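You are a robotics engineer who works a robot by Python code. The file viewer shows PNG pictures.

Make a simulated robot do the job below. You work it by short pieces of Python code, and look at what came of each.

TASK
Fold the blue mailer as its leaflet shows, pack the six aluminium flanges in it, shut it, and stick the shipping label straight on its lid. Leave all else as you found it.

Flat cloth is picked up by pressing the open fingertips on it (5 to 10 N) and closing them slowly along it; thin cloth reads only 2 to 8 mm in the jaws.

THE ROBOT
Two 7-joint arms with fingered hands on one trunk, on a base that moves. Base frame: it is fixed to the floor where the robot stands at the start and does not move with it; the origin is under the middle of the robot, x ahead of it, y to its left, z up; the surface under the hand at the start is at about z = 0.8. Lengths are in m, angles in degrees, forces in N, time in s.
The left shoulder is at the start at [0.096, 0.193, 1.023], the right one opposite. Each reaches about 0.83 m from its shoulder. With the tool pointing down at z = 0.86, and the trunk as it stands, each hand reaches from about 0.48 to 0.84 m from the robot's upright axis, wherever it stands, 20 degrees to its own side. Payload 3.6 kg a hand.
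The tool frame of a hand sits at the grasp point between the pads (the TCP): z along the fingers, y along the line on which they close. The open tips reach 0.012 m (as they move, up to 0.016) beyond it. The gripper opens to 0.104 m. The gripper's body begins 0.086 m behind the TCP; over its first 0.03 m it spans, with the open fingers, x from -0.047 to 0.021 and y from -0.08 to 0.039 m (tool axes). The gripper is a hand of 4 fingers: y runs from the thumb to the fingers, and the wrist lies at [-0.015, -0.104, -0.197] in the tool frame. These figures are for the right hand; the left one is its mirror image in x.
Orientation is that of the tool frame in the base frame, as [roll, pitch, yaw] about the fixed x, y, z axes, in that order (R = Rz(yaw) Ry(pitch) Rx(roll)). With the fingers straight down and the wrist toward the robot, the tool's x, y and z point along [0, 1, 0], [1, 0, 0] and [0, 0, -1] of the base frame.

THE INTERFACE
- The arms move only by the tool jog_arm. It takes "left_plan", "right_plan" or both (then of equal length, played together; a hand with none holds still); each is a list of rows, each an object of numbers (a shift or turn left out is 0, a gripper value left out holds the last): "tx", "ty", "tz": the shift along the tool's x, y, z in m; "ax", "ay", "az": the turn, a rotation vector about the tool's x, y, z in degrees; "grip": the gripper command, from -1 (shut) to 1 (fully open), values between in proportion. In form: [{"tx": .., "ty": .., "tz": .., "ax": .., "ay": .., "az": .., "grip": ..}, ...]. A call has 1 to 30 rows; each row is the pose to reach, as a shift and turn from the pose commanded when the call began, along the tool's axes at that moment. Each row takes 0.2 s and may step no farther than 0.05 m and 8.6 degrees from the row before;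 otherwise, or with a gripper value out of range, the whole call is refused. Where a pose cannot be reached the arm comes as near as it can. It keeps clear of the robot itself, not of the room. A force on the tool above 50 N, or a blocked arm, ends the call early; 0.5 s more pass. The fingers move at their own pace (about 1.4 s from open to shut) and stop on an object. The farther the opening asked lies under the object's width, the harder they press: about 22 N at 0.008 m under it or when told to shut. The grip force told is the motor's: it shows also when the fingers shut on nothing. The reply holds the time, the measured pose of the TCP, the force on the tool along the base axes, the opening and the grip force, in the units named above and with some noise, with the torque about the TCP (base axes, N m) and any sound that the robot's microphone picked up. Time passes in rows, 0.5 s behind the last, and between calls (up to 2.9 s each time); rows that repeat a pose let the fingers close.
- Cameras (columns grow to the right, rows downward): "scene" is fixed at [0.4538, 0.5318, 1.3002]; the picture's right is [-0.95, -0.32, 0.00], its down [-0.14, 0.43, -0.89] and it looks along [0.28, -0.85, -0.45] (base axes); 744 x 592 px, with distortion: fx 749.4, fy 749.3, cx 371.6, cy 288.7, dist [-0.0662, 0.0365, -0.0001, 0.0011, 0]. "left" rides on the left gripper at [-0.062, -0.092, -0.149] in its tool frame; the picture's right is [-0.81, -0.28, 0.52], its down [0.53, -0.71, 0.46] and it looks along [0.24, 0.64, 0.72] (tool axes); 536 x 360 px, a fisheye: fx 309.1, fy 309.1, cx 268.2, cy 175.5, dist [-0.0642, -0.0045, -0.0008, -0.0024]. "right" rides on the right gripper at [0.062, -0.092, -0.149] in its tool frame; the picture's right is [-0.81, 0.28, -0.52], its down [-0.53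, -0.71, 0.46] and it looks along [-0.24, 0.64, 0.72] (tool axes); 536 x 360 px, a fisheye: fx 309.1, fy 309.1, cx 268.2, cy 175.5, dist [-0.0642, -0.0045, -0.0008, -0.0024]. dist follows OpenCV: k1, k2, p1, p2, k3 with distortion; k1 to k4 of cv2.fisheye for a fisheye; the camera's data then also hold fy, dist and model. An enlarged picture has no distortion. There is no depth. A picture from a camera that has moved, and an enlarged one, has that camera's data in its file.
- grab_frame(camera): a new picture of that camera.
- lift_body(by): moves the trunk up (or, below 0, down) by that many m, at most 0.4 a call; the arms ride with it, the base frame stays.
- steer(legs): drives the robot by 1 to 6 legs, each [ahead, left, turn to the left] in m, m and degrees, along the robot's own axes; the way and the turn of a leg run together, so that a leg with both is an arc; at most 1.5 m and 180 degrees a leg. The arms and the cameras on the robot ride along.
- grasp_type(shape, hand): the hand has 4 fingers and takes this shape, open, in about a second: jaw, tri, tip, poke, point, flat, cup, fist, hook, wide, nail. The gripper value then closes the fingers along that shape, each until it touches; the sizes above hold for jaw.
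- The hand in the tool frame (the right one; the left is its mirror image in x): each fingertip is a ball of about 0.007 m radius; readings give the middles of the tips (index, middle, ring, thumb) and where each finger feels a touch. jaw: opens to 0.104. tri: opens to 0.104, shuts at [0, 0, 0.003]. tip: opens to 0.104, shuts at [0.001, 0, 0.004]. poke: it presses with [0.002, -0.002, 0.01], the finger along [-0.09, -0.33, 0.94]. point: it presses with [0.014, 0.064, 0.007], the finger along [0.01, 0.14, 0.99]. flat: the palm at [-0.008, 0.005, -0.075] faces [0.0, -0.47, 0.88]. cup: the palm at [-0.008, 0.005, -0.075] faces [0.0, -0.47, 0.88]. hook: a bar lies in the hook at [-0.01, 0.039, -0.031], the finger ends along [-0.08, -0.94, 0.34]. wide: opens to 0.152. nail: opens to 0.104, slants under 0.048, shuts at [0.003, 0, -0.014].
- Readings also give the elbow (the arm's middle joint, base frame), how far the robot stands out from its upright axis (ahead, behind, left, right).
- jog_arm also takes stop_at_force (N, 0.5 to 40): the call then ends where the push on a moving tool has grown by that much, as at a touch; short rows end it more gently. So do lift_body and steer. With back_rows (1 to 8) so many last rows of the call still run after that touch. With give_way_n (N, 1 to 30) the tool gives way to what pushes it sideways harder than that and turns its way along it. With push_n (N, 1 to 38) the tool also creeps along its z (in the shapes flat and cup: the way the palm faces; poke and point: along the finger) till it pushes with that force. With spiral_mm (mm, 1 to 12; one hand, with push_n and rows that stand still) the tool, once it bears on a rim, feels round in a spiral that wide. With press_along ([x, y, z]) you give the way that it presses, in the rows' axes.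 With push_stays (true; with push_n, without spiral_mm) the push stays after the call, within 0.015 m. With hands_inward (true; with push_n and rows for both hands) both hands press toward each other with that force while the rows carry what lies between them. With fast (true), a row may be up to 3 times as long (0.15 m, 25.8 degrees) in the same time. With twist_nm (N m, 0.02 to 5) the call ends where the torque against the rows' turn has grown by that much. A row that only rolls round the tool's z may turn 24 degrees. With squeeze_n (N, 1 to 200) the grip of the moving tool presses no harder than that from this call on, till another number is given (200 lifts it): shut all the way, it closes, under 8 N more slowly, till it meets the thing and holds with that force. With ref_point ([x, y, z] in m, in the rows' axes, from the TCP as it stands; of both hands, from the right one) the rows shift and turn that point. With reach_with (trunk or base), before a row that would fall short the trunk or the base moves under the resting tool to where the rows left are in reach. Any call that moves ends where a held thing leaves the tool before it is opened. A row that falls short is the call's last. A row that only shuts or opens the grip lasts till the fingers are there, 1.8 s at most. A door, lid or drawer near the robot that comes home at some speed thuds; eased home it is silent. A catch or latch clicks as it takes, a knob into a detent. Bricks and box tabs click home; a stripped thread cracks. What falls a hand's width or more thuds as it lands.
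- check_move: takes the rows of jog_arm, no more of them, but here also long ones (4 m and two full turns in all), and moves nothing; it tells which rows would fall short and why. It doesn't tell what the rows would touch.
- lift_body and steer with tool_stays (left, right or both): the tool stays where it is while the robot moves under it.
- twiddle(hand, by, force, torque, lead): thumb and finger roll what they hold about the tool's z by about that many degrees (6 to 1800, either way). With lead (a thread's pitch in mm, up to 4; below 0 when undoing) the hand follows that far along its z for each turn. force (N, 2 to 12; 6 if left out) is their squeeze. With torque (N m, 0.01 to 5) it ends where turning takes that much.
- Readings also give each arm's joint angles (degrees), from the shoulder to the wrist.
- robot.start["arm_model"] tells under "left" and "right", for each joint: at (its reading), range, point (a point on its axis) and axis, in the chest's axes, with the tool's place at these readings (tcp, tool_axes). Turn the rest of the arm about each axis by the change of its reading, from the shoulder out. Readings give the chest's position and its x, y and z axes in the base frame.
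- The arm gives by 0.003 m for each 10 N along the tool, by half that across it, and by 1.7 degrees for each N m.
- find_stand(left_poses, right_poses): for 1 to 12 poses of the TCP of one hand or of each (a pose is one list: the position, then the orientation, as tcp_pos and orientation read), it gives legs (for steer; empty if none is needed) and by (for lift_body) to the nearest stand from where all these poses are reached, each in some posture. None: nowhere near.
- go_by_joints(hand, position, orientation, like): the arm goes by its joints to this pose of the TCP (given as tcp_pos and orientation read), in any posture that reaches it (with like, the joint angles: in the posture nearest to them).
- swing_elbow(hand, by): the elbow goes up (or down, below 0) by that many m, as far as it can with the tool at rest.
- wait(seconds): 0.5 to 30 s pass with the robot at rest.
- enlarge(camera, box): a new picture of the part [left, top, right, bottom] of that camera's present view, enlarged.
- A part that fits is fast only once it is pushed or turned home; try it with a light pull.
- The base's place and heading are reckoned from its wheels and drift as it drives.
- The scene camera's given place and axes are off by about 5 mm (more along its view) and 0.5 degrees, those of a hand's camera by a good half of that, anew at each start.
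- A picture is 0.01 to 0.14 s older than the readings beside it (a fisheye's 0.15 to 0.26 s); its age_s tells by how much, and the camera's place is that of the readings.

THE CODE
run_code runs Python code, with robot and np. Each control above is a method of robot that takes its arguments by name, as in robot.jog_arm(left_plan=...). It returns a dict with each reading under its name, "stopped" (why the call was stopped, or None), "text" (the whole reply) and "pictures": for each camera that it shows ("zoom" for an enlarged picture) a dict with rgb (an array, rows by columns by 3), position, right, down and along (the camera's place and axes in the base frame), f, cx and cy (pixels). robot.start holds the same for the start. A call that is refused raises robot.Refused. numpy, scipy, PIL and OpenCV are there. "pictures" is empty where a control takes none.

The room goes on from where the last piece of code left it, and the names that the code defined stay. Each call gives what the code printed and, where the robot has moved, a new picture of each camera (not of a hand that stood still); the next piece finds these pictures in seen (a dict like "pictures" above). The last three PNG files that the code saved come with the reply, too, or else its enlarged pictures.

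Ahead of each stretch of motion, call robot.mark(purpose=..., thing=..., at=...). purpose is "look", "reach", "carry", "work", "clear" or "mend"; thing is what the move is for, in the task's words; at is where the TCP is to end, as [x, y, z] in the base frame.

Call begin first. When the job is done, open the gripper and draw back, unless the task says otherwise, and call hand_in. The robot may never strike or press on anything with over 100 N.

Request:
begin()

```text
The code runs in /workdir/runs/start0.
t: 0.0
left_tcp_pos: [0.5411, 0.0455, 1.0879]
left_orientation: [179.9, 0.1, 90.0]
left_contact_force: [0.4, -0.6, 0.1]
left_ft_torque: [0.02, -0.04, -0.01]
left_grip_width: 0.1036
left_finger_force: 0.1
left_shape: jaw
left_fingertips: [[-0.0054, 0.0578, 0.0024], [0.0115, 0.0591, 0.0046], [0.028, 0.0599, 0.0001], [0.0005, -0.0594, 0.0023]]
left_joint angles: [139.6, 20.7, -55.5, 94.3, 67.2, -115.2, 61.5]
left_elbow: [0.3836, 0.2823, 1.1029]
right_tcp_pos: [0.4182, -0.3351, 1.0331]
right_orientation: [180.0, 0.0, 89.9]
right_contact_force: [-0.3, -0.4, 0.2]
right_ft_torque: [-0.02, -0.03, 0.01]
right_grip_width: 0.1037
right_finger_force: 0.0
right_shape: jaw
right_fingertips: [[0.0064, 0.0577, 0.0029], [-0.0114, 0.0587, 0.0041], [-0.0277, 0.0589, -0.0001], [-0.0002, -0.0589, 0.0027]]
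right_joint angles: [63.0, 118.4, 0.6, 122.7, 109.0, -66.4, 31.5]
right_elbow: [0.0582, -0.4679, 1.169]
trunk travel left (down, up): [-0.25, 0.286]
robot x, y, heading: [-0.0002, 0.002, -0.2]
stands out: [0.618, 0.292, 0.355, 0.544]
chest position: [0.0805, -0.0, 1.0349]
chest axes: [[0.8012, 0.0, -0.5984], [0.0, 1.0, 0.0], [0.5984, 0.0, 0.8012]]
at 0 s; pictures: scene, right, left
```

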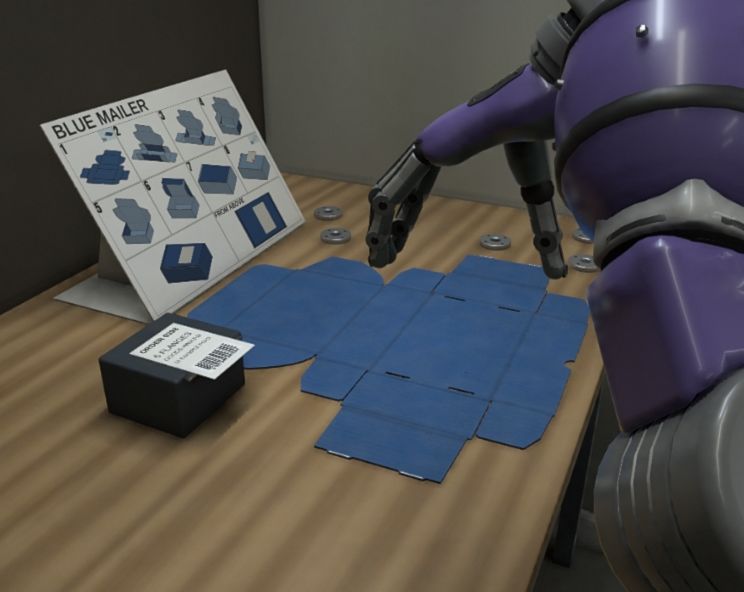

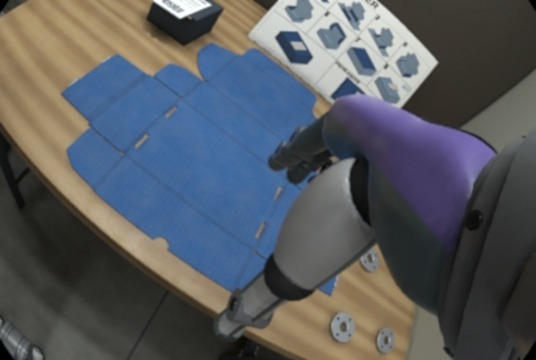

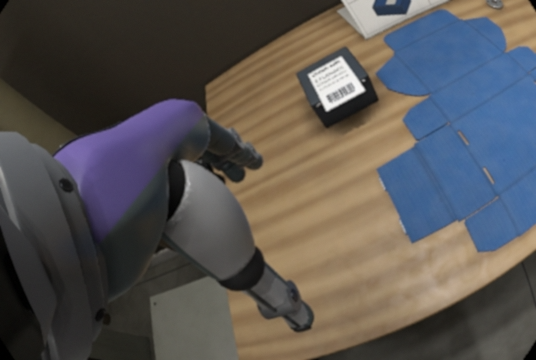

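```python
print(robot.start.keys())
for k,v in robot.start['pictures'].items():
    print(k,{a:(b if a!='rgb' else b.shape) for a,b in v.items()})
print(robot.start['arm_model'])
from PIL import Image
r=robot.enlarge(camera='scene',box=[30,60,320,330])
print(r['text'])
print({a:(b if a!='rgb' else b.shape) for a,b in r['pictures']['zoom'].items()})
```

```text
dict_keys(['stopped', 'text', 't', 'left_tcp_pos', 'left_orientation', 'left_contact_force', 'left_ft_torque', 'left_grip_width', 'left_finger_force', 'left_shape', 'left_fingertips', 'left_joint angles', 'left_elbow', 'right_tcp_pos', 'right_orientation', 'right_contact_force', 'right_ft_torque', 'right_grip_width', 'right_finger_force', 'right_shape', 'right_fingertips', 'right_joint angles', 'right_elbow', 'trunk travel left (down, up)', 'robot x, y, heading', 'stands out', 'chest position', 'chest axes', 'pictures', 'arm_model'])
scene {'position': array([0.4538, 0.5318, 1.3002]), 'right': array([-0.9488, -0.3158,  0.    ]), 'down': array([-0.1428,  0.4291, -0.8919]), 'along': array([ 0.2817, -0.8463, -0.4522]), 'f': 749.4, 'cx': 371.6, 'cy': 288.7, 'fy': 749.3, 'dist': array([-0.0662,  0.0365, -0.0001,  0.0011,  0.    ]), 'model': 'radial', 'age_s': 0.085, 'rgb': (592, 744, 3)}
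right {'position': array([ 0.3285, -0.2736,  1.1808]), 'right': array([ 0.2754, -0.8105,  0.517 ]), 'down': array([-0.7144, -0.5324, -0.4542]), 'along': array([ 0.6433, -0.2443, -0.7256]), 'f': 309.1, 'cx': 268.2, 'cy': 175.5, 'fy': 309.1, 'dist': array([-0.0642, -0.0045, -0.0008, -0.0024]), 'model': 'fisheye', 'age_s': 0.185, 'rgb': (360, 536, 3)}
left {'position': array([ 0.4502, -0.0175,  1.2376]), 'right': array([-0.2741, -0.8111, -0.5167]), 'down': array([-0.7134,  0.5318, -0.4564]), 'along': array([ 0.645 ,  0.2435, -0.7243]), 'f': 309.1, 'cx': 268.2, 'cy': 175.5, 'fy': 309.1, 'dist': array([-0.0642, -0.0045, -0.0008, -0.0024]), 'model': 'fisheye', 'age_s': 0.211, 'rgb': (360, 536, 3)}
{'left': {'at': [139.6, 20.72, -55.51, 94.32, 67.16, -115.17, 61.51], 'range': [[-66.0, 170.0], [-23.0, 147.0], [-147.0, 147.0], [2.0, 144.0], [-164.0, 164.0], [-115.0, 115.0], [-172.0, 172.0]], 'point': [[0.02, 0.1246, 0.0], [0.02, 0.1926, 0.0], [0.0767, 0.2257, 0.0667], [0.2021, 0.2805, 0.2394], [0.1927, 0.2158, 0.3106], [0.1364, 0.0601, 0.4151], [0.1892, 0.0601, 0.3997]], 'axis': [[0.0, -1.0, 0.0], [-0.7616, 0.0, 0.6481], [-0.6061, -0.3539, -0.7123], [0.7576, -0.5296, -0.3816], [0.2872, 0.7954, -0.5338], [-0.2462, -0.4772, -0.8436], [-0.9599, 0.0, 0.2802]], 'slides': [False, False, False, False, False, False, False], 'tcp': [0.3381, 0.0451, 0.3195], 'tool_axes': [[-0.0001, 1.0, -0.0002], [0.8015, 0.0002, 0.598], [0.598, -0.0001, -0.8015]]}, 'right': {'at': [63.03, 118.44, 0.65, 122.65, 109.04, -66.37, 31.53], 'range': [[-66.0, 170.0], [-23.0, 147.0], [-147.0, 147.0], [2.0, 144.0], [-164.0, 164.0], [-115.0, 115.0], [-172.0, 172.0]], 'point': [[0.02, -0.1246, 0.0], [0.02, -0.1926, 0.0], [-0.0197, -0.2749, 0.0202], [-0.0995, -0.4668, 0.0935], [-0.0473, -0.4442, 0.1717], [0.0709, -0.3504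, 0.2965], [0.1237, -0.3504, 0.2811]], 'axis': [[0.0, -1.0, 0.0], [-0.4535, 0.0, -0.8913], [-0.4245, -0.8793, 0.216], [-0.7888, 0.4762, 0.3887], [0.6034, 0.4789, 0.6377], [0.1463, -0.8525, 0.5019], [0.96, 0.0, -0.2799]], 'slides': [False, False, False, False, False, False, False], 'tcp': [0.2726, -0.3354, 0.201], 'tool_axes': [[0.0001, 1.0, 0.0002], [0.8013, -0.0002, 0.5983], [0.5983, 0.0001, -0.8013]]}}
2.15 times; it has an f, cx and cy of its own
{'position': array([0.4538, 0.5318, 1.3002]), 'right': array([-0.9488, -0.3158,  0.    ]), 'down': array([-0.1428,  0.4291, -0.8919]), 'along': array([ 0.2817, -0.8463, -0.4522]), 'f': 1608.7, 'cx': 801.1, 'cy': 499.9, 'age_s': 0.085, 'rgb': (590, 744, 3)}
at 0 s; pictures: 002_zoom.png
```

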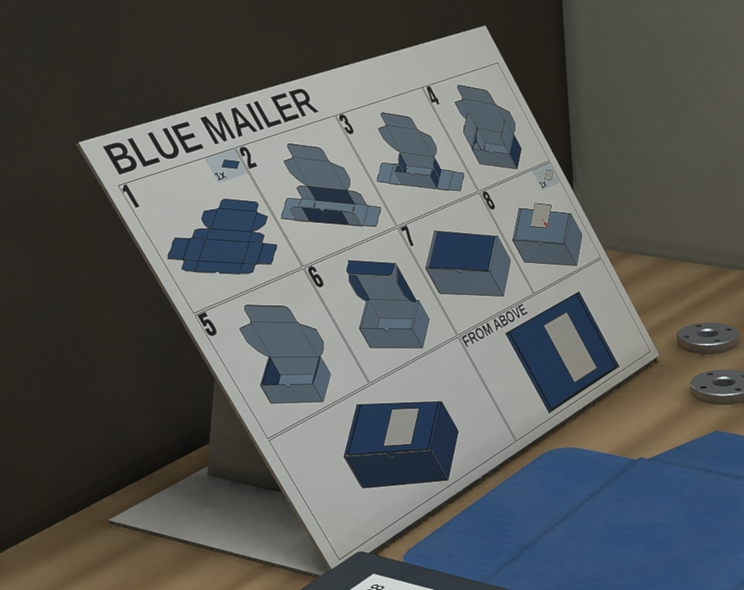

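```python
import cv2
Z={}
for n,b in {'a':[55,115,185,205],'b':[150,85,280,185],'c':[90,155,220,255]}.items():
    Z[n]=robot.enlarge(camera='scene',box=b)['pictures']['zoom']
```

```text
at 0 s; pictures: 003_zoom.png, 004_zoom.png, 005_zoom.png
```

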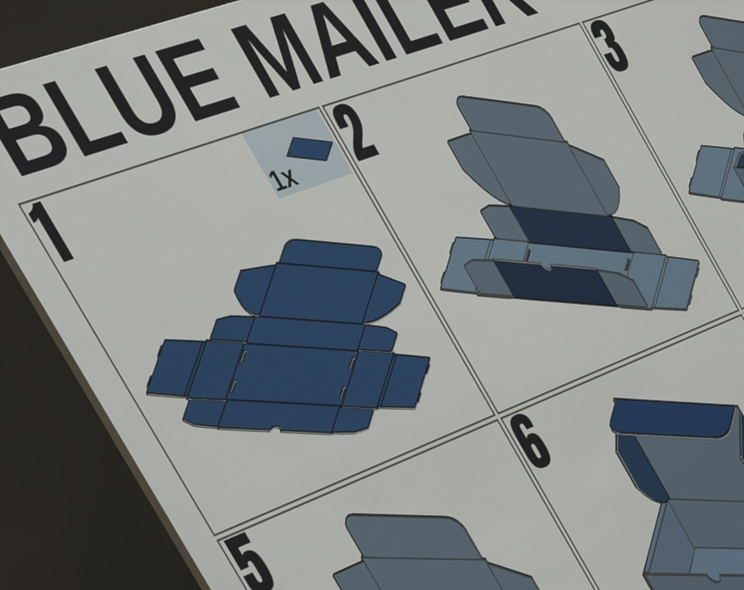

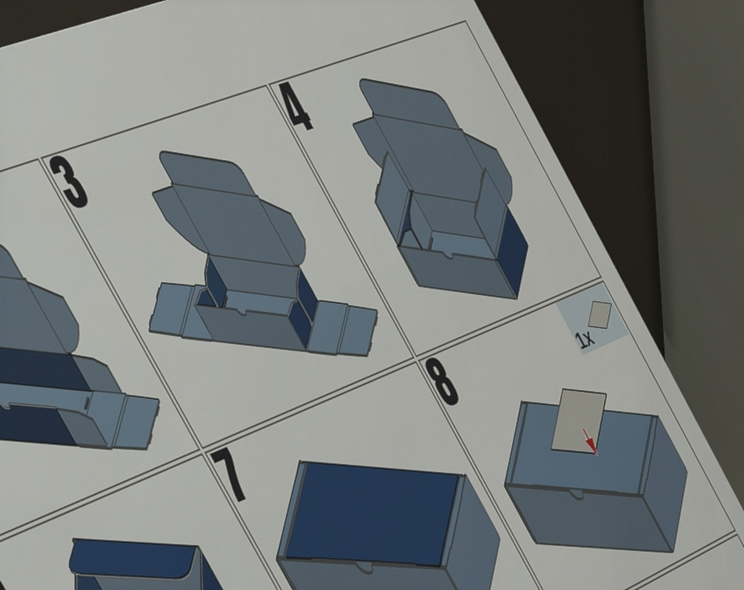

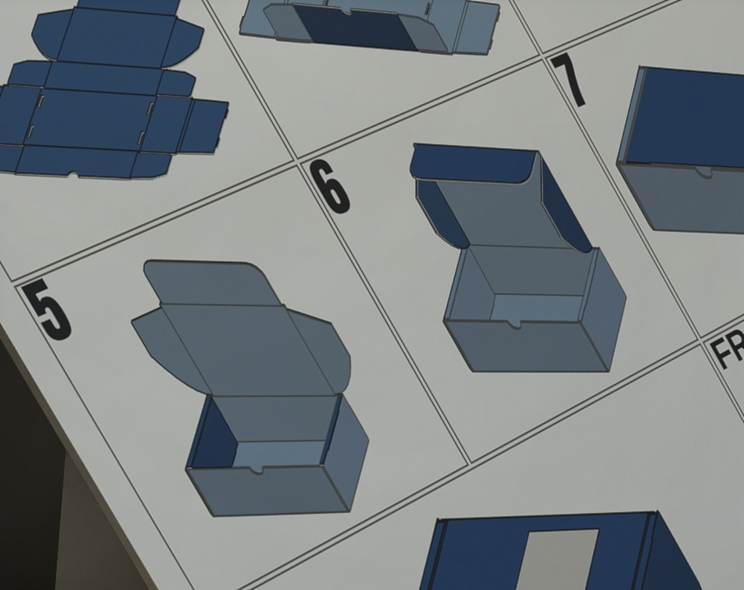

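```python
for n,b in {'d':[150,170,310,295],'e':[90,300,270,440],'f':[290,330,600,500]}.items():
    Z[n]=robot.enlarge(camera='scene',box=b)['pictures']['zoom']
```

```text
at 0 s; pictures: 006_zoom.png, 007_zoom.png, 008_zoom.png
```

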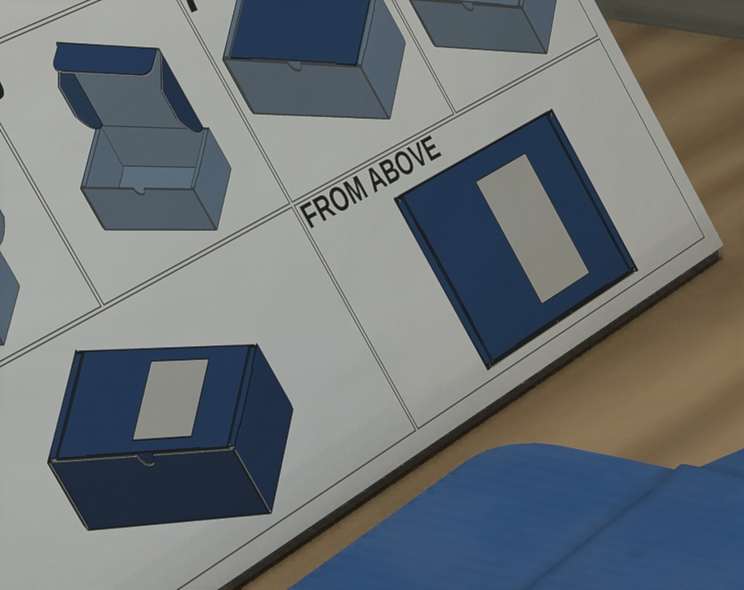

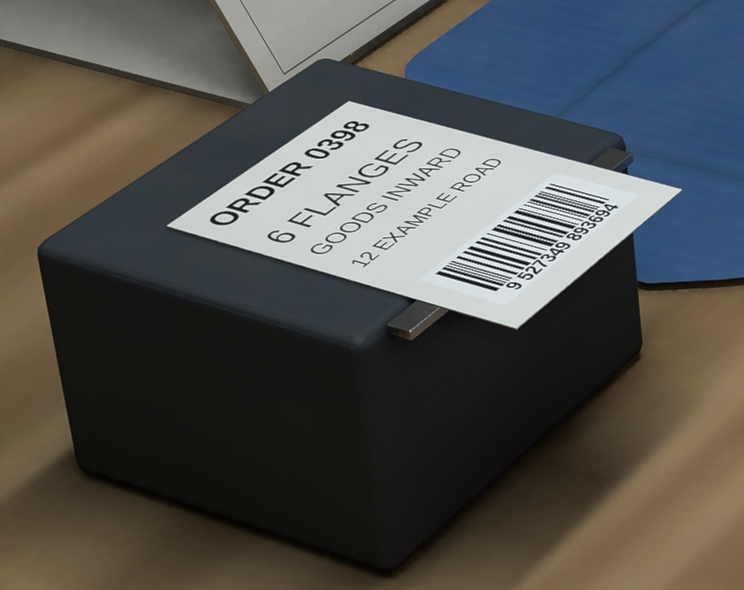

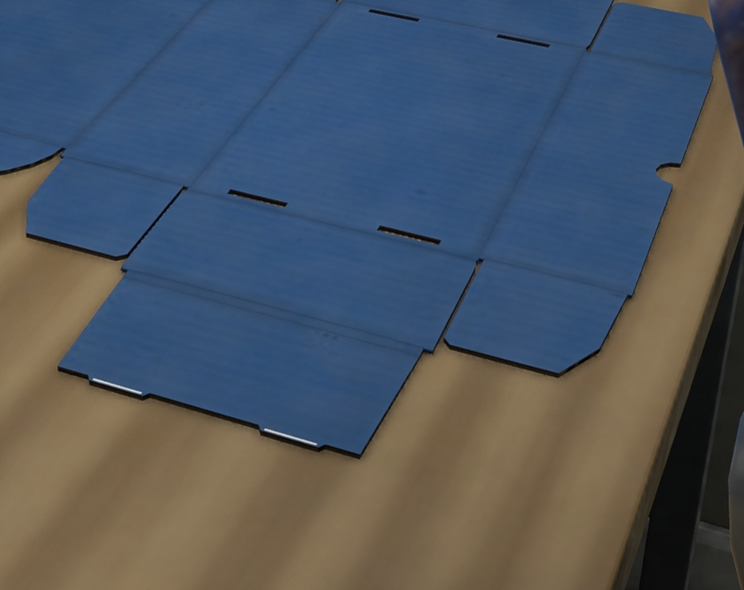

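```python
for n,b in {'g':[170,240,400,410],'h':[380,200,610,380],'i':[295,180,395,260]}.items():
    Z[n]=robot.enlarge(camera='scene',box=b)['pictures']['zoom']
```

```text
at 0 s; pictures: 009_zoom.png, 010_zoom.png, 011_zoom.png
```

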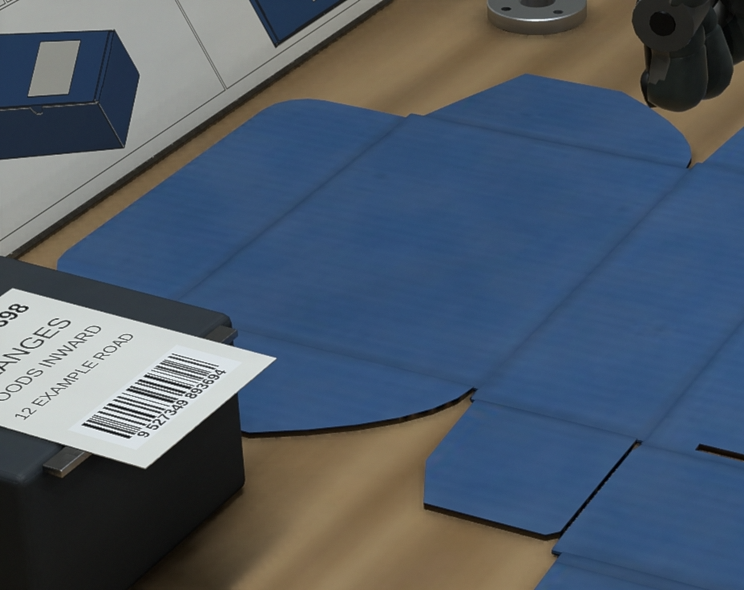

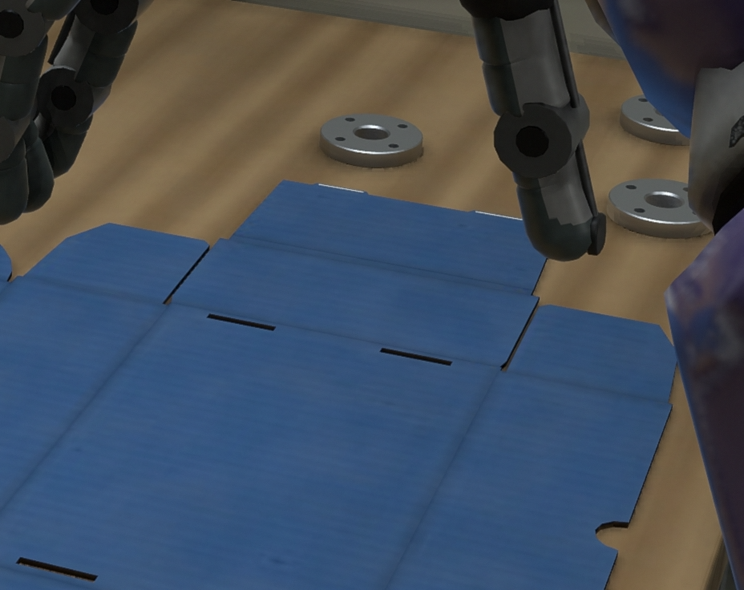

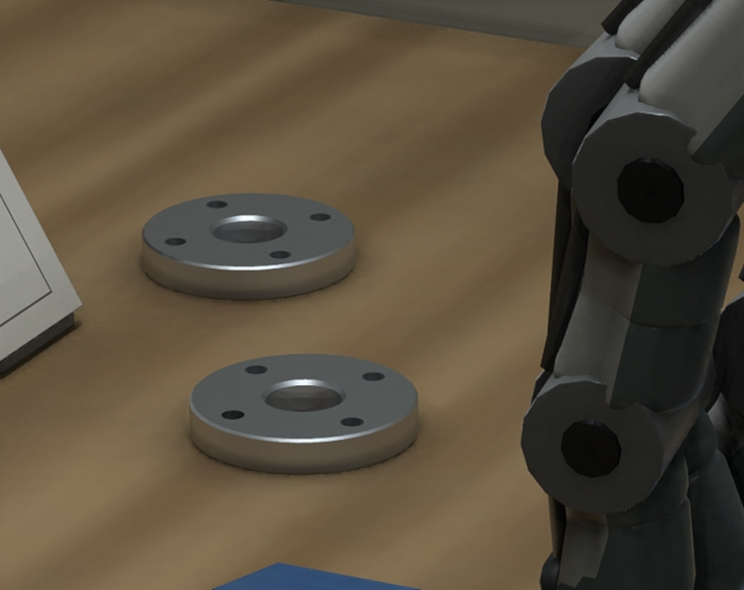

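```python
from scipy.spatial.transform import Rotation as Rot
from PIL import Image, ImageDraw
np.set_printoptions(precision=4,suppress=True,linewidth=150)
def camR(c): return np.array([c['right'],c['down'],c['along']],float)
def proj(c,P):
    P=np.asarray(P,float); sh=P.shape[:-1]; P=P.reshape(-1,3)
    Q=(P-c['position'])@camR(c).T
    fy=c.get('fy',c['f']); m=c.get('model')
    if m=='fisheye':
        r=np.hypot(Q[:,0],Q[:,1]); th=np.arctan2(r,Q[:,2]); k=c['dist']
        td=th*(1+k[0]*th**2+k[1]*th**4+k[2]*th**6+k[3]*th**8)
        td=np.where(th>1.4,10,td)
        s=td/np.maximum(r,1e-9); x=Q[:,0]*s; y=Q[:,1]*s
    else:
        x=Q[:,0]/Q[:,2]; y=Q[:,1]/Q[:,2]
        if m=='radial':
            k=c['dist']; r2=x*x+y*y; d=1+k[0]*r2+k[1]*r2**2+k[4]*r2**3
            x,y=x*d+2*k[2]*x*y+k[3]*(r2+2*x*x), y*d+k[2]*(r2+2*y*y)+2*k[3]*x*y
        x=np.where(Q[:,2]<=0,99,x)
    return np.stack([x*c['f']+c['cx'],y*fy+c['cy']],-1).reshape(*sh,2)
def ray(c,uv):
    fy=c.get('fy',c['f']); m=c.get('model')
    K=np.array([[c['f'],0,c['cx']],[0,fy,c['cy']],[0,0,1.]])
    p=np.array([[uv]],float)
    if m=='fisheye': x,y=cv2.fisheye.undistortPoints(p,K,np.array(c['dist'],float))[0,0]
    elif m=='radial': x,y=cv2.undistortPoints(p,K,np.array(c['dist'],float))[0,0]
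    else: x,y=(uv[0]-c['cx'])/c['f'],(uv[1]-c['cy'])/fy
    d=np.array([x,y,1.])@camR(c); return d/np.linalg.norm(d)
def onz(c,uv,z):
    d=ray(c,uv); return c['position']+d*(z-c['position'][2])/d[2]
def tri(obs):
    A=np.zeros((3,3));b=np.zeros(3)
    for c,uv in obs:
        d=ray(c,uv);M=np.eye(3)-np.outer(d,d);A+=M;b+=M@c['position']
    p=np.linalg.solve(A,b)
    return p,[float(np.linalg.norm(np.cross(p-c['position'],ray(c,uv)))) for c,uv in obs]
def ortho(c,z,xr=(0.25,1.0),yr=(-0.75,0.35),res=0.001,grid=0.05):
    xs=np.arange(xr[1],xr[0],-res); ys=np.arange(yr[1],yr[0],-res)
    X,Y=np.meshgrid(xs,ys,indexing='ij')
    uv=proj(c,np.stack([X,Y,np.full_like(X,z)],-1)).astype(np.float32)
    im=cv2.remap(np.ascontiguousarray(c['rgb']),uv[...,0],uv[...,1],cv2.INTER_CUBIC)
    if grid:
        im=Image.fromarray(im);d=ImageDraw.Draw(im,'RGBA')
        for x in np.arange(np.ceil(xr[0]/grid)*grid,xr[1],grid):
            r=(xr[1]-x)/res; d.line([(0,r),(im.width,r)],fill=(255,255,0,60)); d.text((2,r),f'{x:.2f}',fill=(255,255,0,255))
        for y in np.arange(np.ceil(yr[0]/grid)*grid,yr[1],grid):
            r=(yr[1]-y)/res; d.line([(r,0),(r,im.height)],fill=(255,255,0,60)); d.text((r,2),f'{y:.2f}',fill=(255,255,0,255))
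        im=np.array(im)
    return im
def save(im,n): Image.fromarray(im).save(n)
S0=robot.start['pictures']
for k in S0: save(ortho(S0[k],0.8),f'o_{k}.png')
```

```text
at 0 s; pictures: o_scene.png, o_right.png, o_left.png
```

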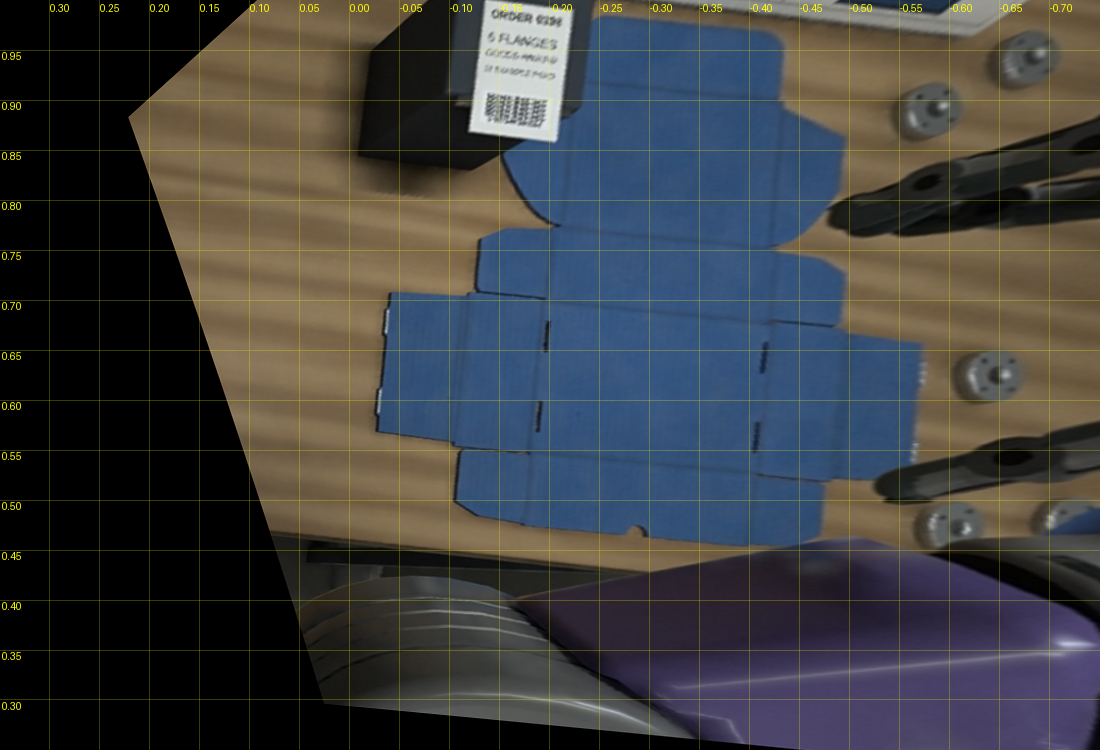

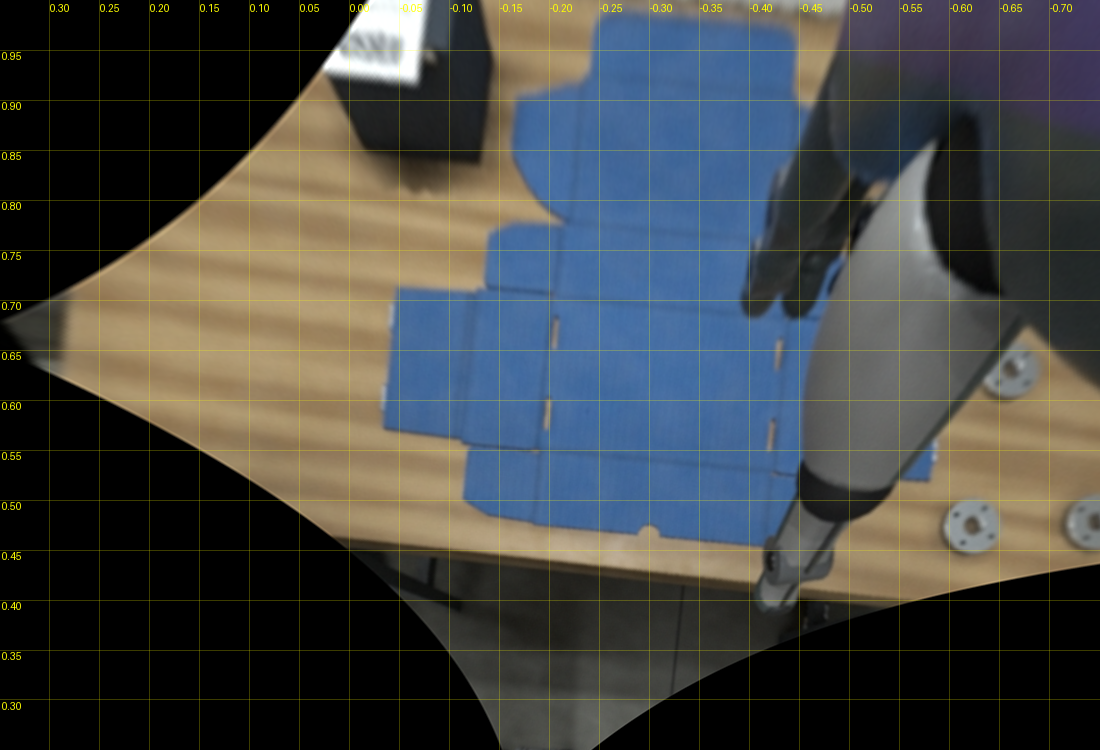

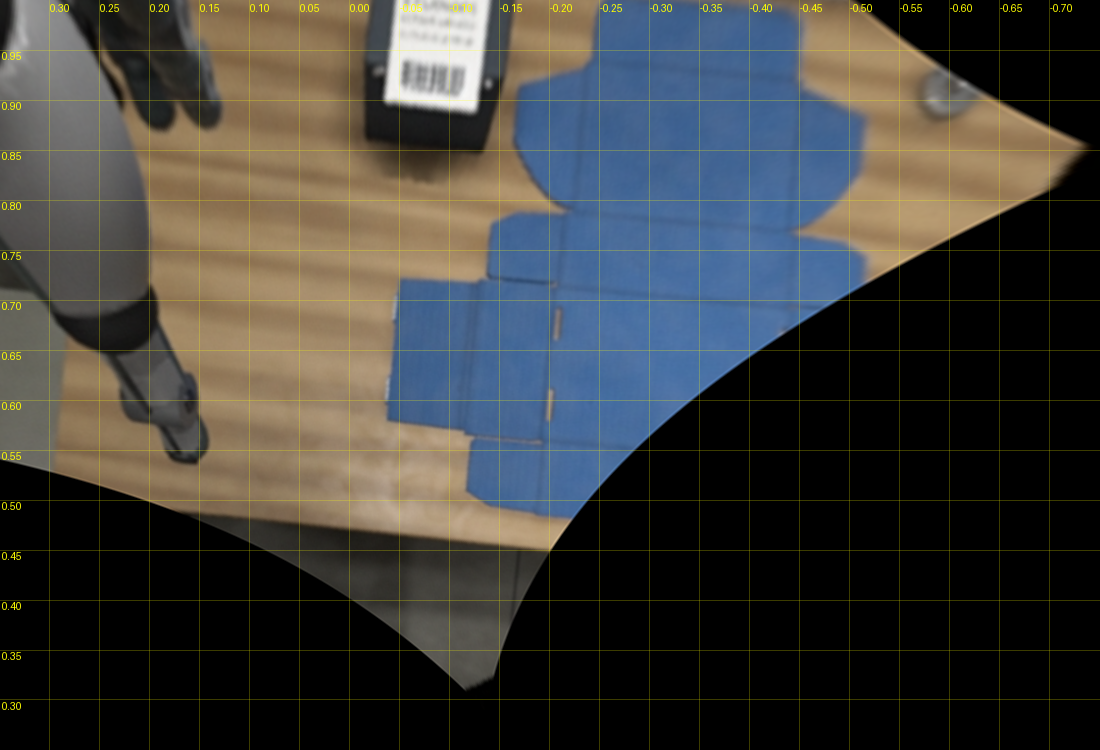

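```python
for n,(c,b) in {'r1':('right',[50,30,230,210]),'r2':('right',[130,130,330,310]),'r3':('right',[290,220,430,360])}.items():
    Z[n]=robot.enlarge(camera=c,box=b)['pictures']['zoom']
    print({a:(b if a!='rgb' else b.shape) for a,b in Z[n].items()})
```

```text
{'position': array([ 0.3285, -0.2736,  1.1808]), 'right': array([ 0.2754, -0.8105,  0.517 ]), 'down': array([-0.7144, -0.5324, -0.4542]), 'along': array([ 0.6433, -0.2443, -0.7256]), 'f': 581.8, 'cx': 608.6, 'cy': 429.1, 'age_s': 0.185, 'rgb': (536, 536, 3)}
{'position': array([ 0.3285, -0.2736,  1.1808]), 'right': array([ 0.2754, -0.8105,  0.517 ]), 'down': array([-0.7144, -0.5324, -0.4542]), 'along': array([ 0.6433, -0.2443, -0.7256]), 'f': 709.0, 'cx': 379.3, 'cy': 140.4, 'age_s': 0.185, 'rgb': (536, 536, 3)}
{'position': array([ 0.3285, -0.2736,  1.1808]), 'right': array([ 0.2754, -0.8105,  0.517 ]), 'down': array([-0.7144, -0.5324, -0.4542]), 'along': array([ 0.6433, -0.2443, -0.7256]), 'f': 785.7, 'cx': -45.3, 'cy': -114.7, 'age_s': 0.185, 'rgb': (536, 536, 3)}
at 0 s; pictures: 012_zoom.png, 013_zoom.png, 014_zoom.png
```

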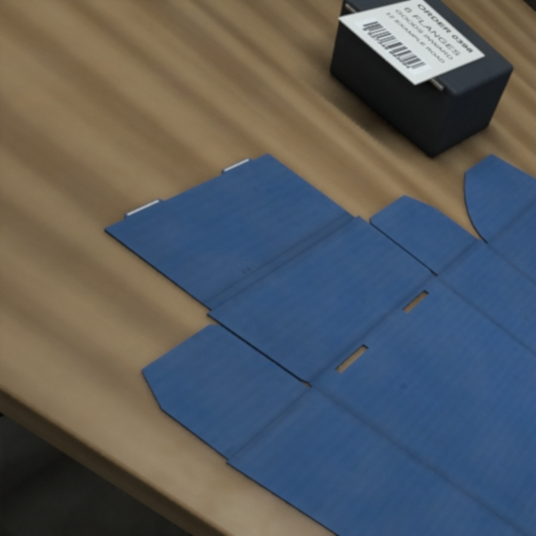

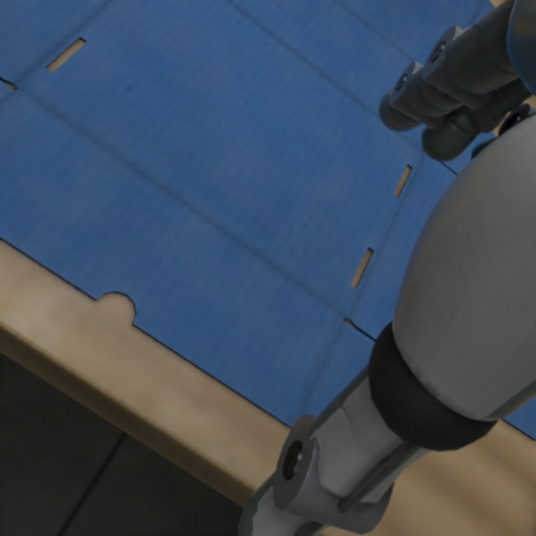

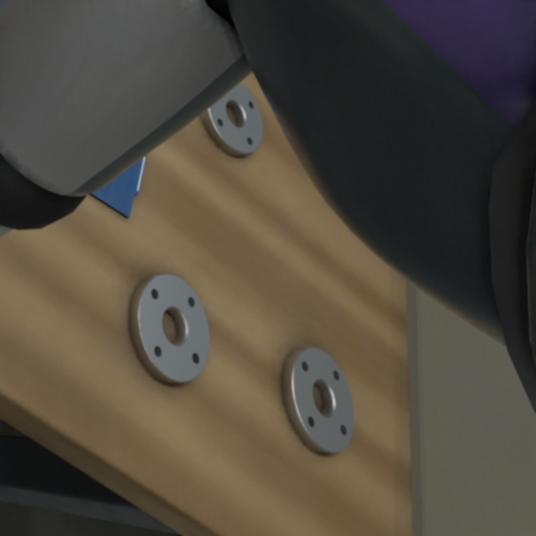

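```python
for n,(c,b) in {'s1':('scene',[305,400,455,500]),'s2':('scene',[460,350,600,460]),'s3':('scene',[350,110,600,300])}.items():
    Z[n]=robot.enlarge(camera=c,box=b)['pictures']['zoom']
```

```text
at 0 s; pictures: 015_zoom.png, 016_zoom.png, 017_zoom.png
```

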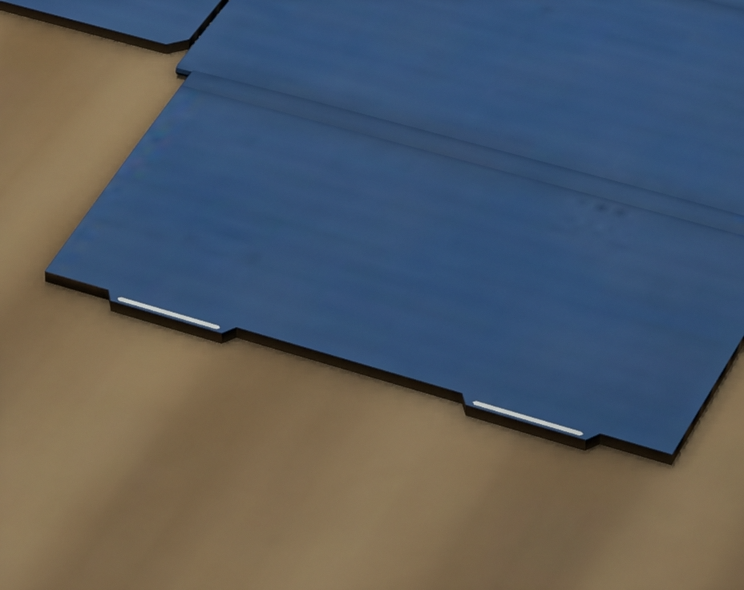

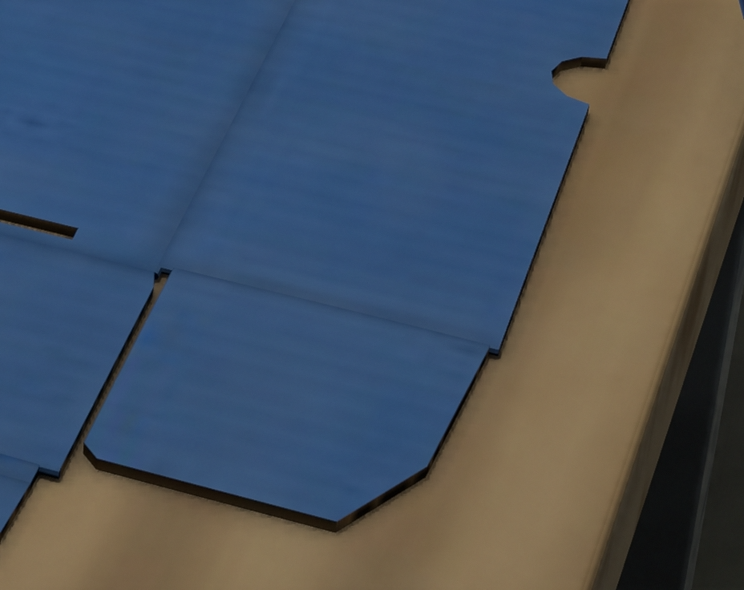

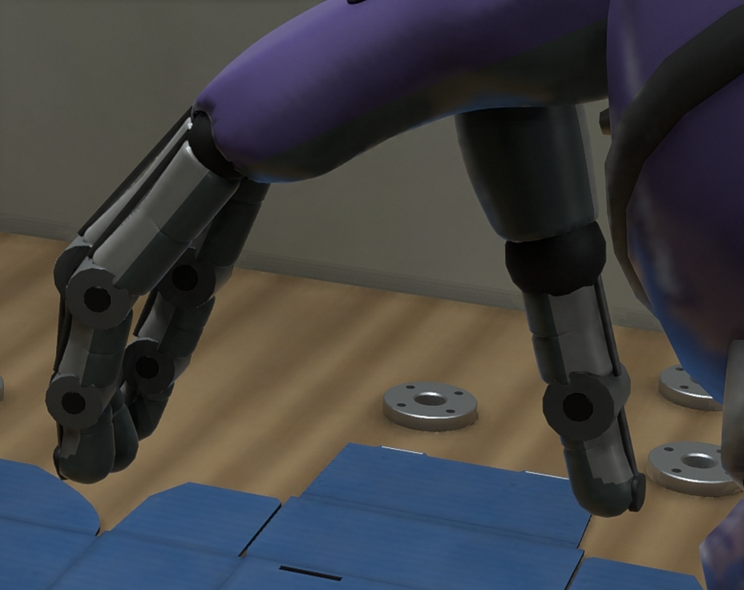

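```python
def zoom(c,b): return robot.enlarge(camera=c,box=[int(x) for x in b])['pictures']['zoom']
def orthoF(cs,z,org,ang,ur,vr,res=0.0005,grid=0.02):
    # frame: u ahead (up in picture), v left (left in picture)
    us=np.arange(ur[1],ur[0],-res); vs=np.arange(vr[1],vr[0],-res)
    U,V=np.meshgrid(us,vs,indexing='ij'); a=np.radians(ang)
    P=np.stack([org[0]+U*np.cos(a)-V*np.sin(a),org[1]+U*np.sin(a)+V*np.cos(a),np.full_like(U,z)],-1)
    out=np.zeros(U.shape+(3,),np.uint8)
    for c in cs:
        uv=proj(c,P).astype(np.float32); h,w=c['rgb'].shape[:2]
        m=(uv[...,0]>1)&(uv[...,0]<w-2)&(uv[...,1]>1)&(uv[...,1]<h-2)
        im=cv2.remap(np.ascontiguousarray(c['rgb']),uv[...,0],uv[...,1],cv2.INTER_CUBIC)
        out[m]=im[m]
    im=Image.fromarray(out);d=ImageDraw.Draw(im,'RGBA')
    if grid:
        for x in np.arange(np.ceil(ur[0]/grid)*grid,ur[1],grid):
            r=(ur[1]-x)/res; d.line([(0,r),(im.width,r)],fill=(255,255,0,35)); d.text((2,r),f'{x*1000:.0f}',fill=(255,255,0,255))
        for y in np.arange(np.ceil(vr[0]/grid)*grid,vr[1],grid):
            r=(vr[1]-y)/res; d.line([(r,0),(r,im.height)],fill=(255,255,0,35)); d.text((r,2),f'{y*1000:.0f}',fill=(255,255,0,255))
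    return np.array(im)
SZ=[zoom('scene',b) for b in ([170,240,340,380],[300,240,470,380],[430,240,600,380],[290,350,460,490],[430,350,600,490])]
RZ=[zoom('right',b) for b in ([50,30,230,210],[170,20,350,200],[130,130,330,310],[50,110,230,290])]
LZ=[zoom('left',b) for b in ([360,0,536,140],[360,110,536,270])]
save(orthoF([S0['scene']]+SZ,0.803,(0.615,-0.305),-5.3,(-0.2,0.4),(-0.32,0.32)),'a.png')
save(orthoF([S0['right']]+RZ,0.803,(0.615,-0.305),-5.3,(-0.2,0.4),(-0.32,0.32)),'b.png')
save(orthoF([S0['left']]+LZ,0.803,(0.615,-0.305),-5.3,(-0.2,0.4),(-0.32,0.32)),'c.png')
```

```text
at 0 s; pictures: a.png, b.png, c.png
```

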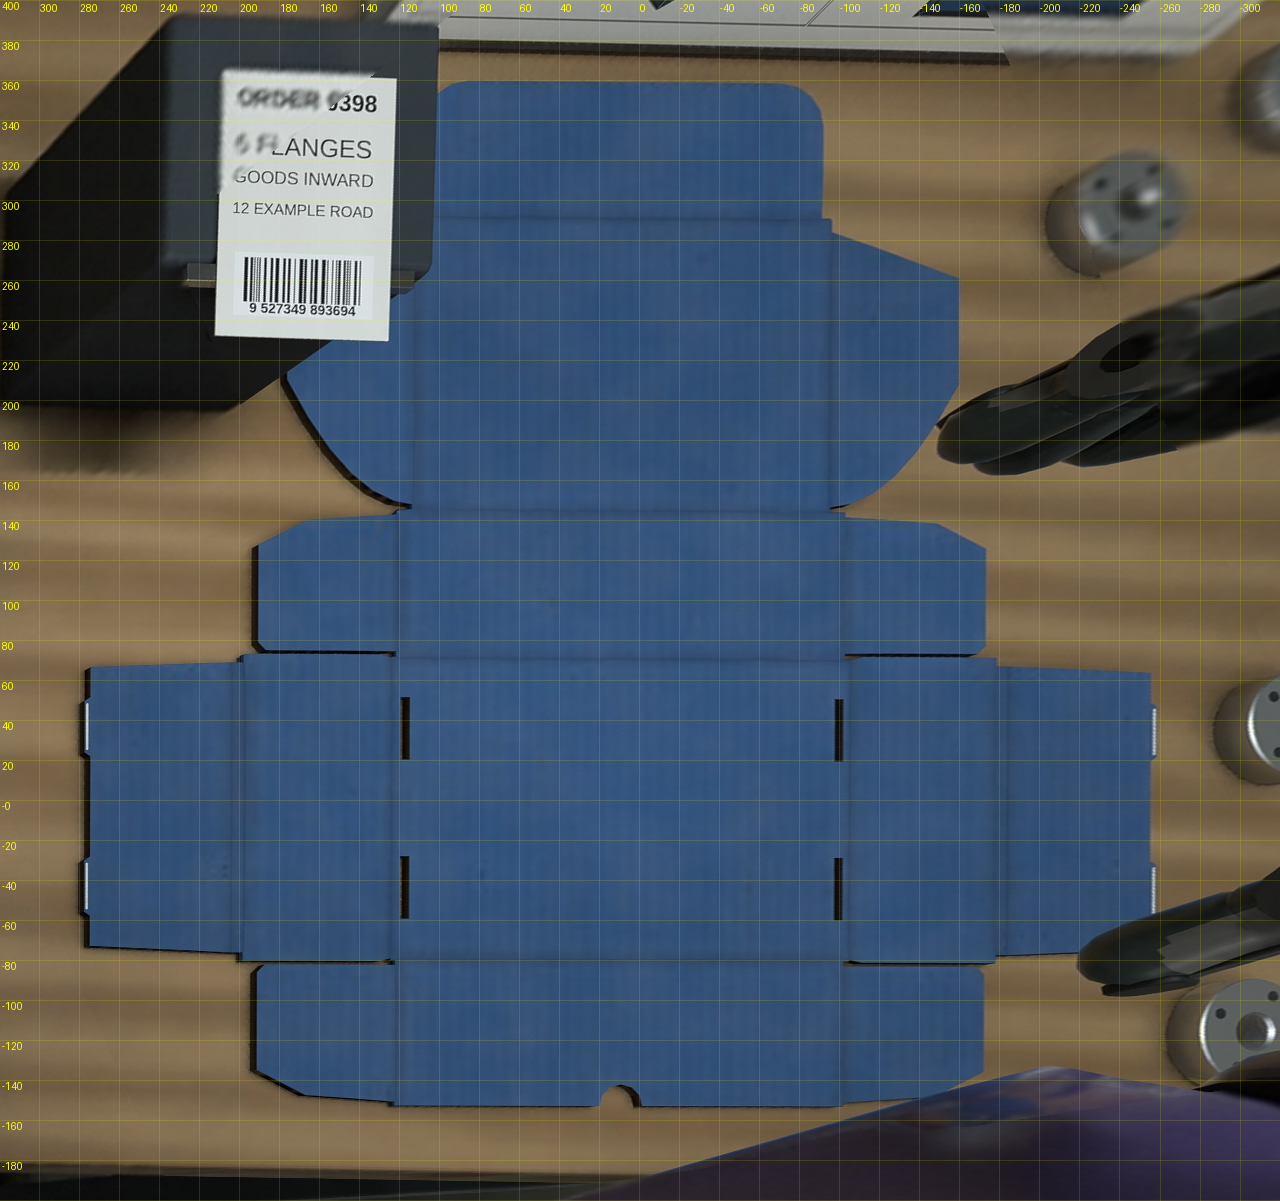

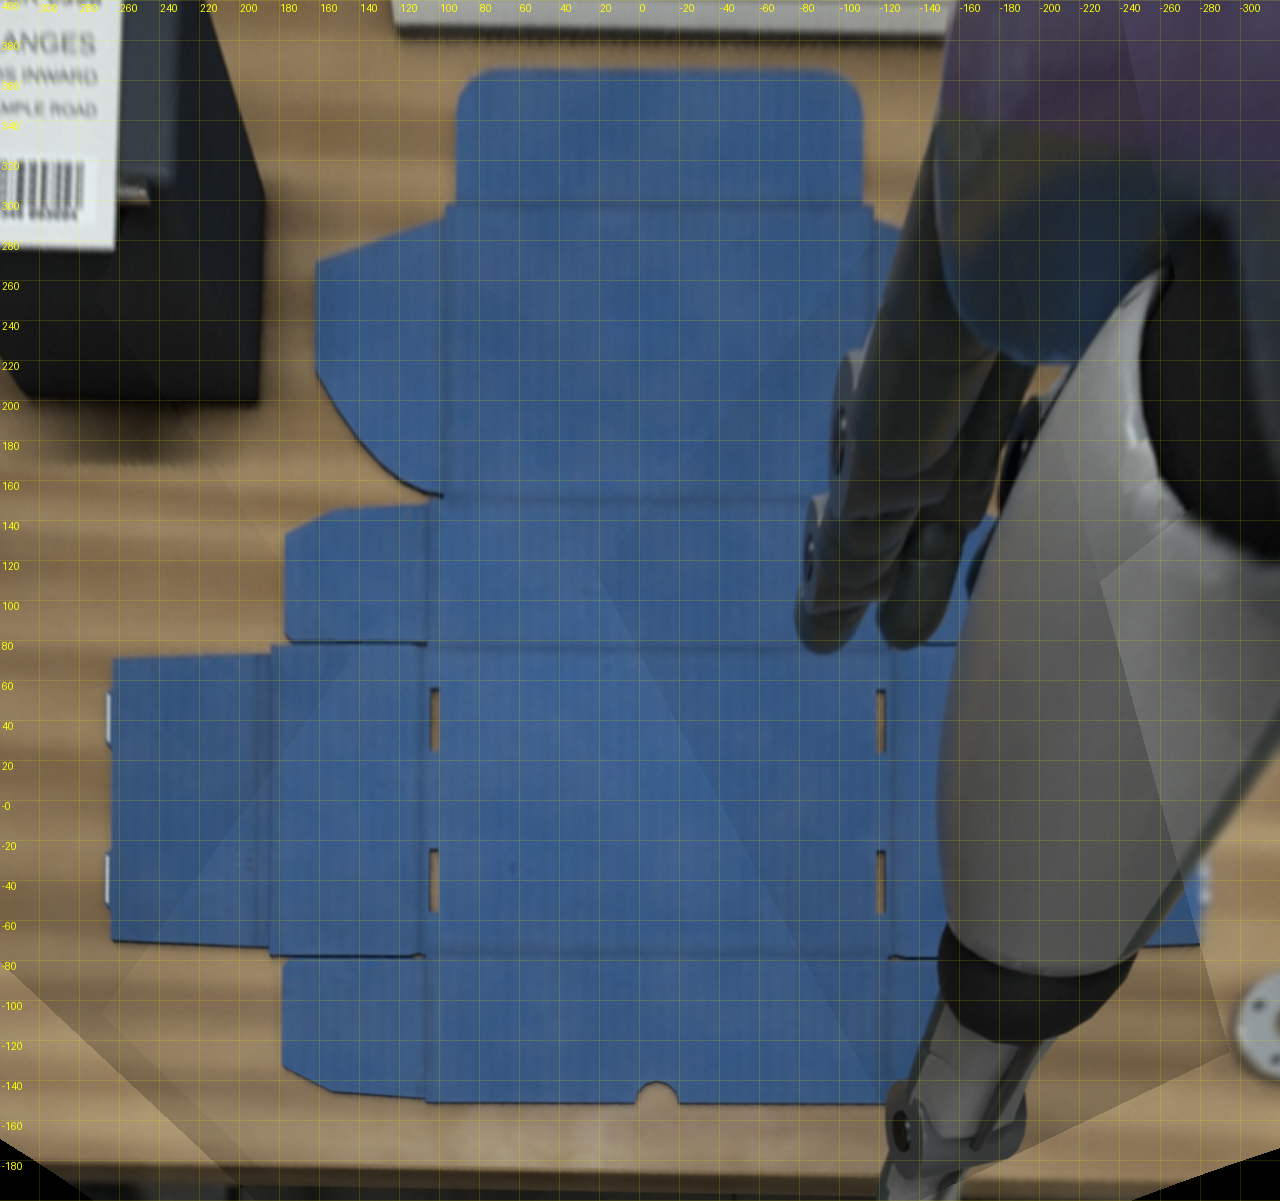

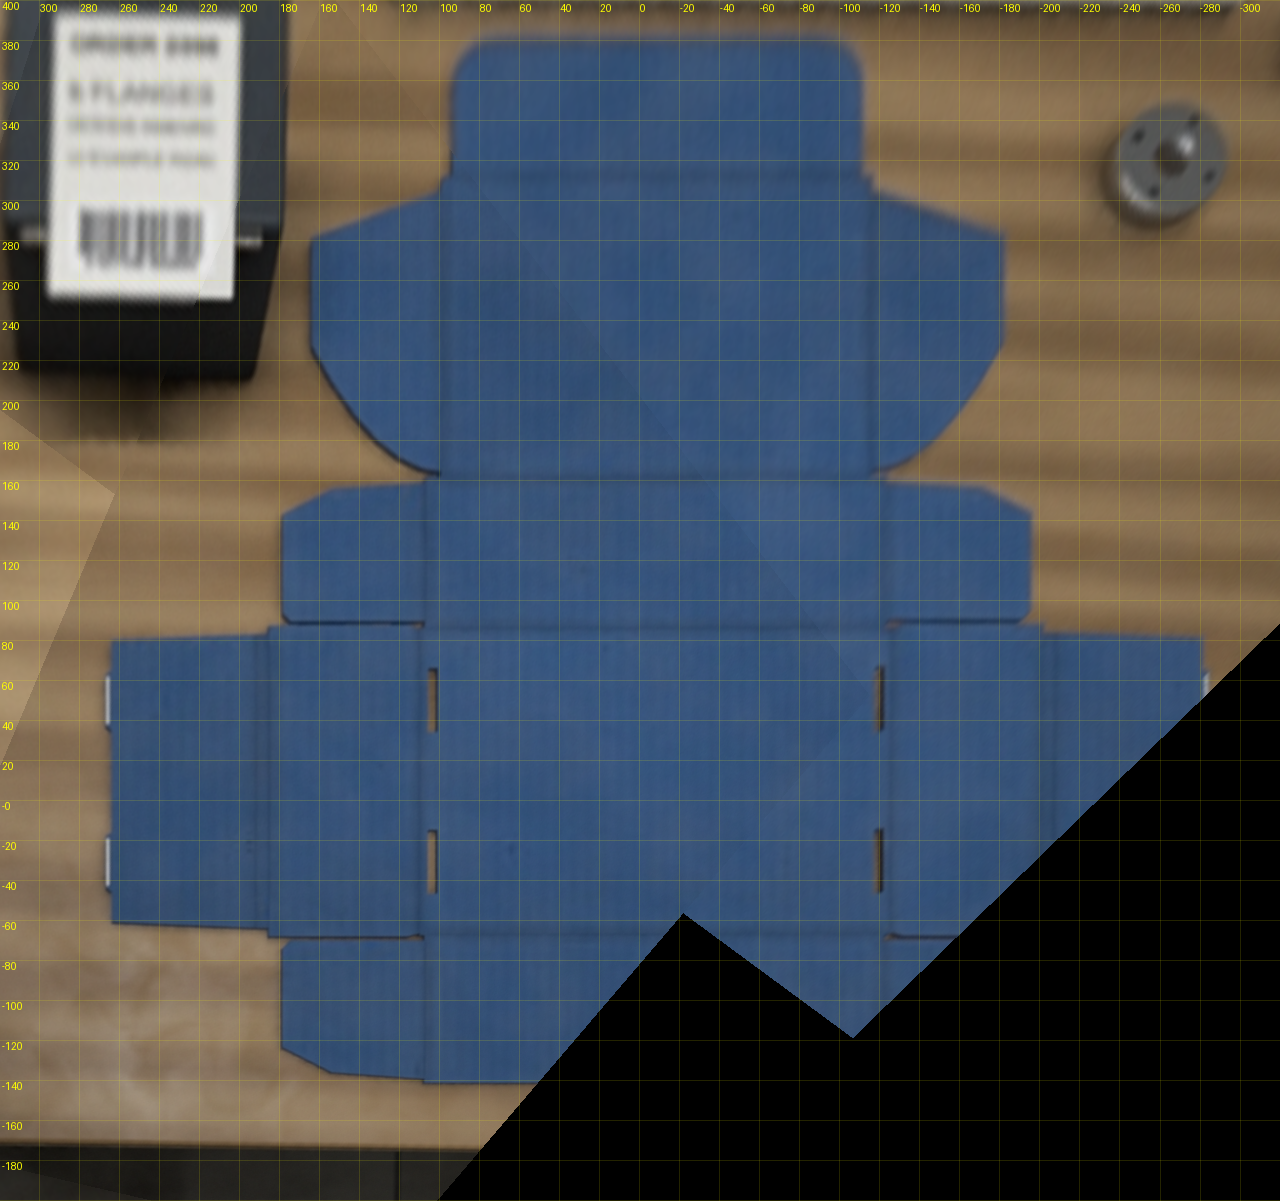

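```python
a=zoom('right',[0,120,220,360]); b=zoom('scene',[500,380,744,592])
# leaflet 'from above' : homography from the box outline
src=np.float32([[395,199],[552,110],[637,270],[488,369]])
dst=np.float32([[0,0],[239,0],[239,155],[0,155]])
H=cv2.getPerspectiveTransform(src,dst)
print(cv2.perspectiveTransform(np.float32([[[477,181],[526,154],[588,272],[542,303]]]),H))
save(a['rgb'],'a.png');save(b['rgb'],'b.png')
T=np.array([[3,0,60],[0,3,60],[0,0,1.]])
save(cv2.warpPerspective(Z['d']['rgb'],T@H,(840,600)),'c.png')
```

```text
[[[102.8789  20.1922]
  [178.0829  21.1922]
  [176.6942 133.2634]
  [101.8562 134.0186]]]
at 0 s; pictures: a.png, b.png, c.png
```

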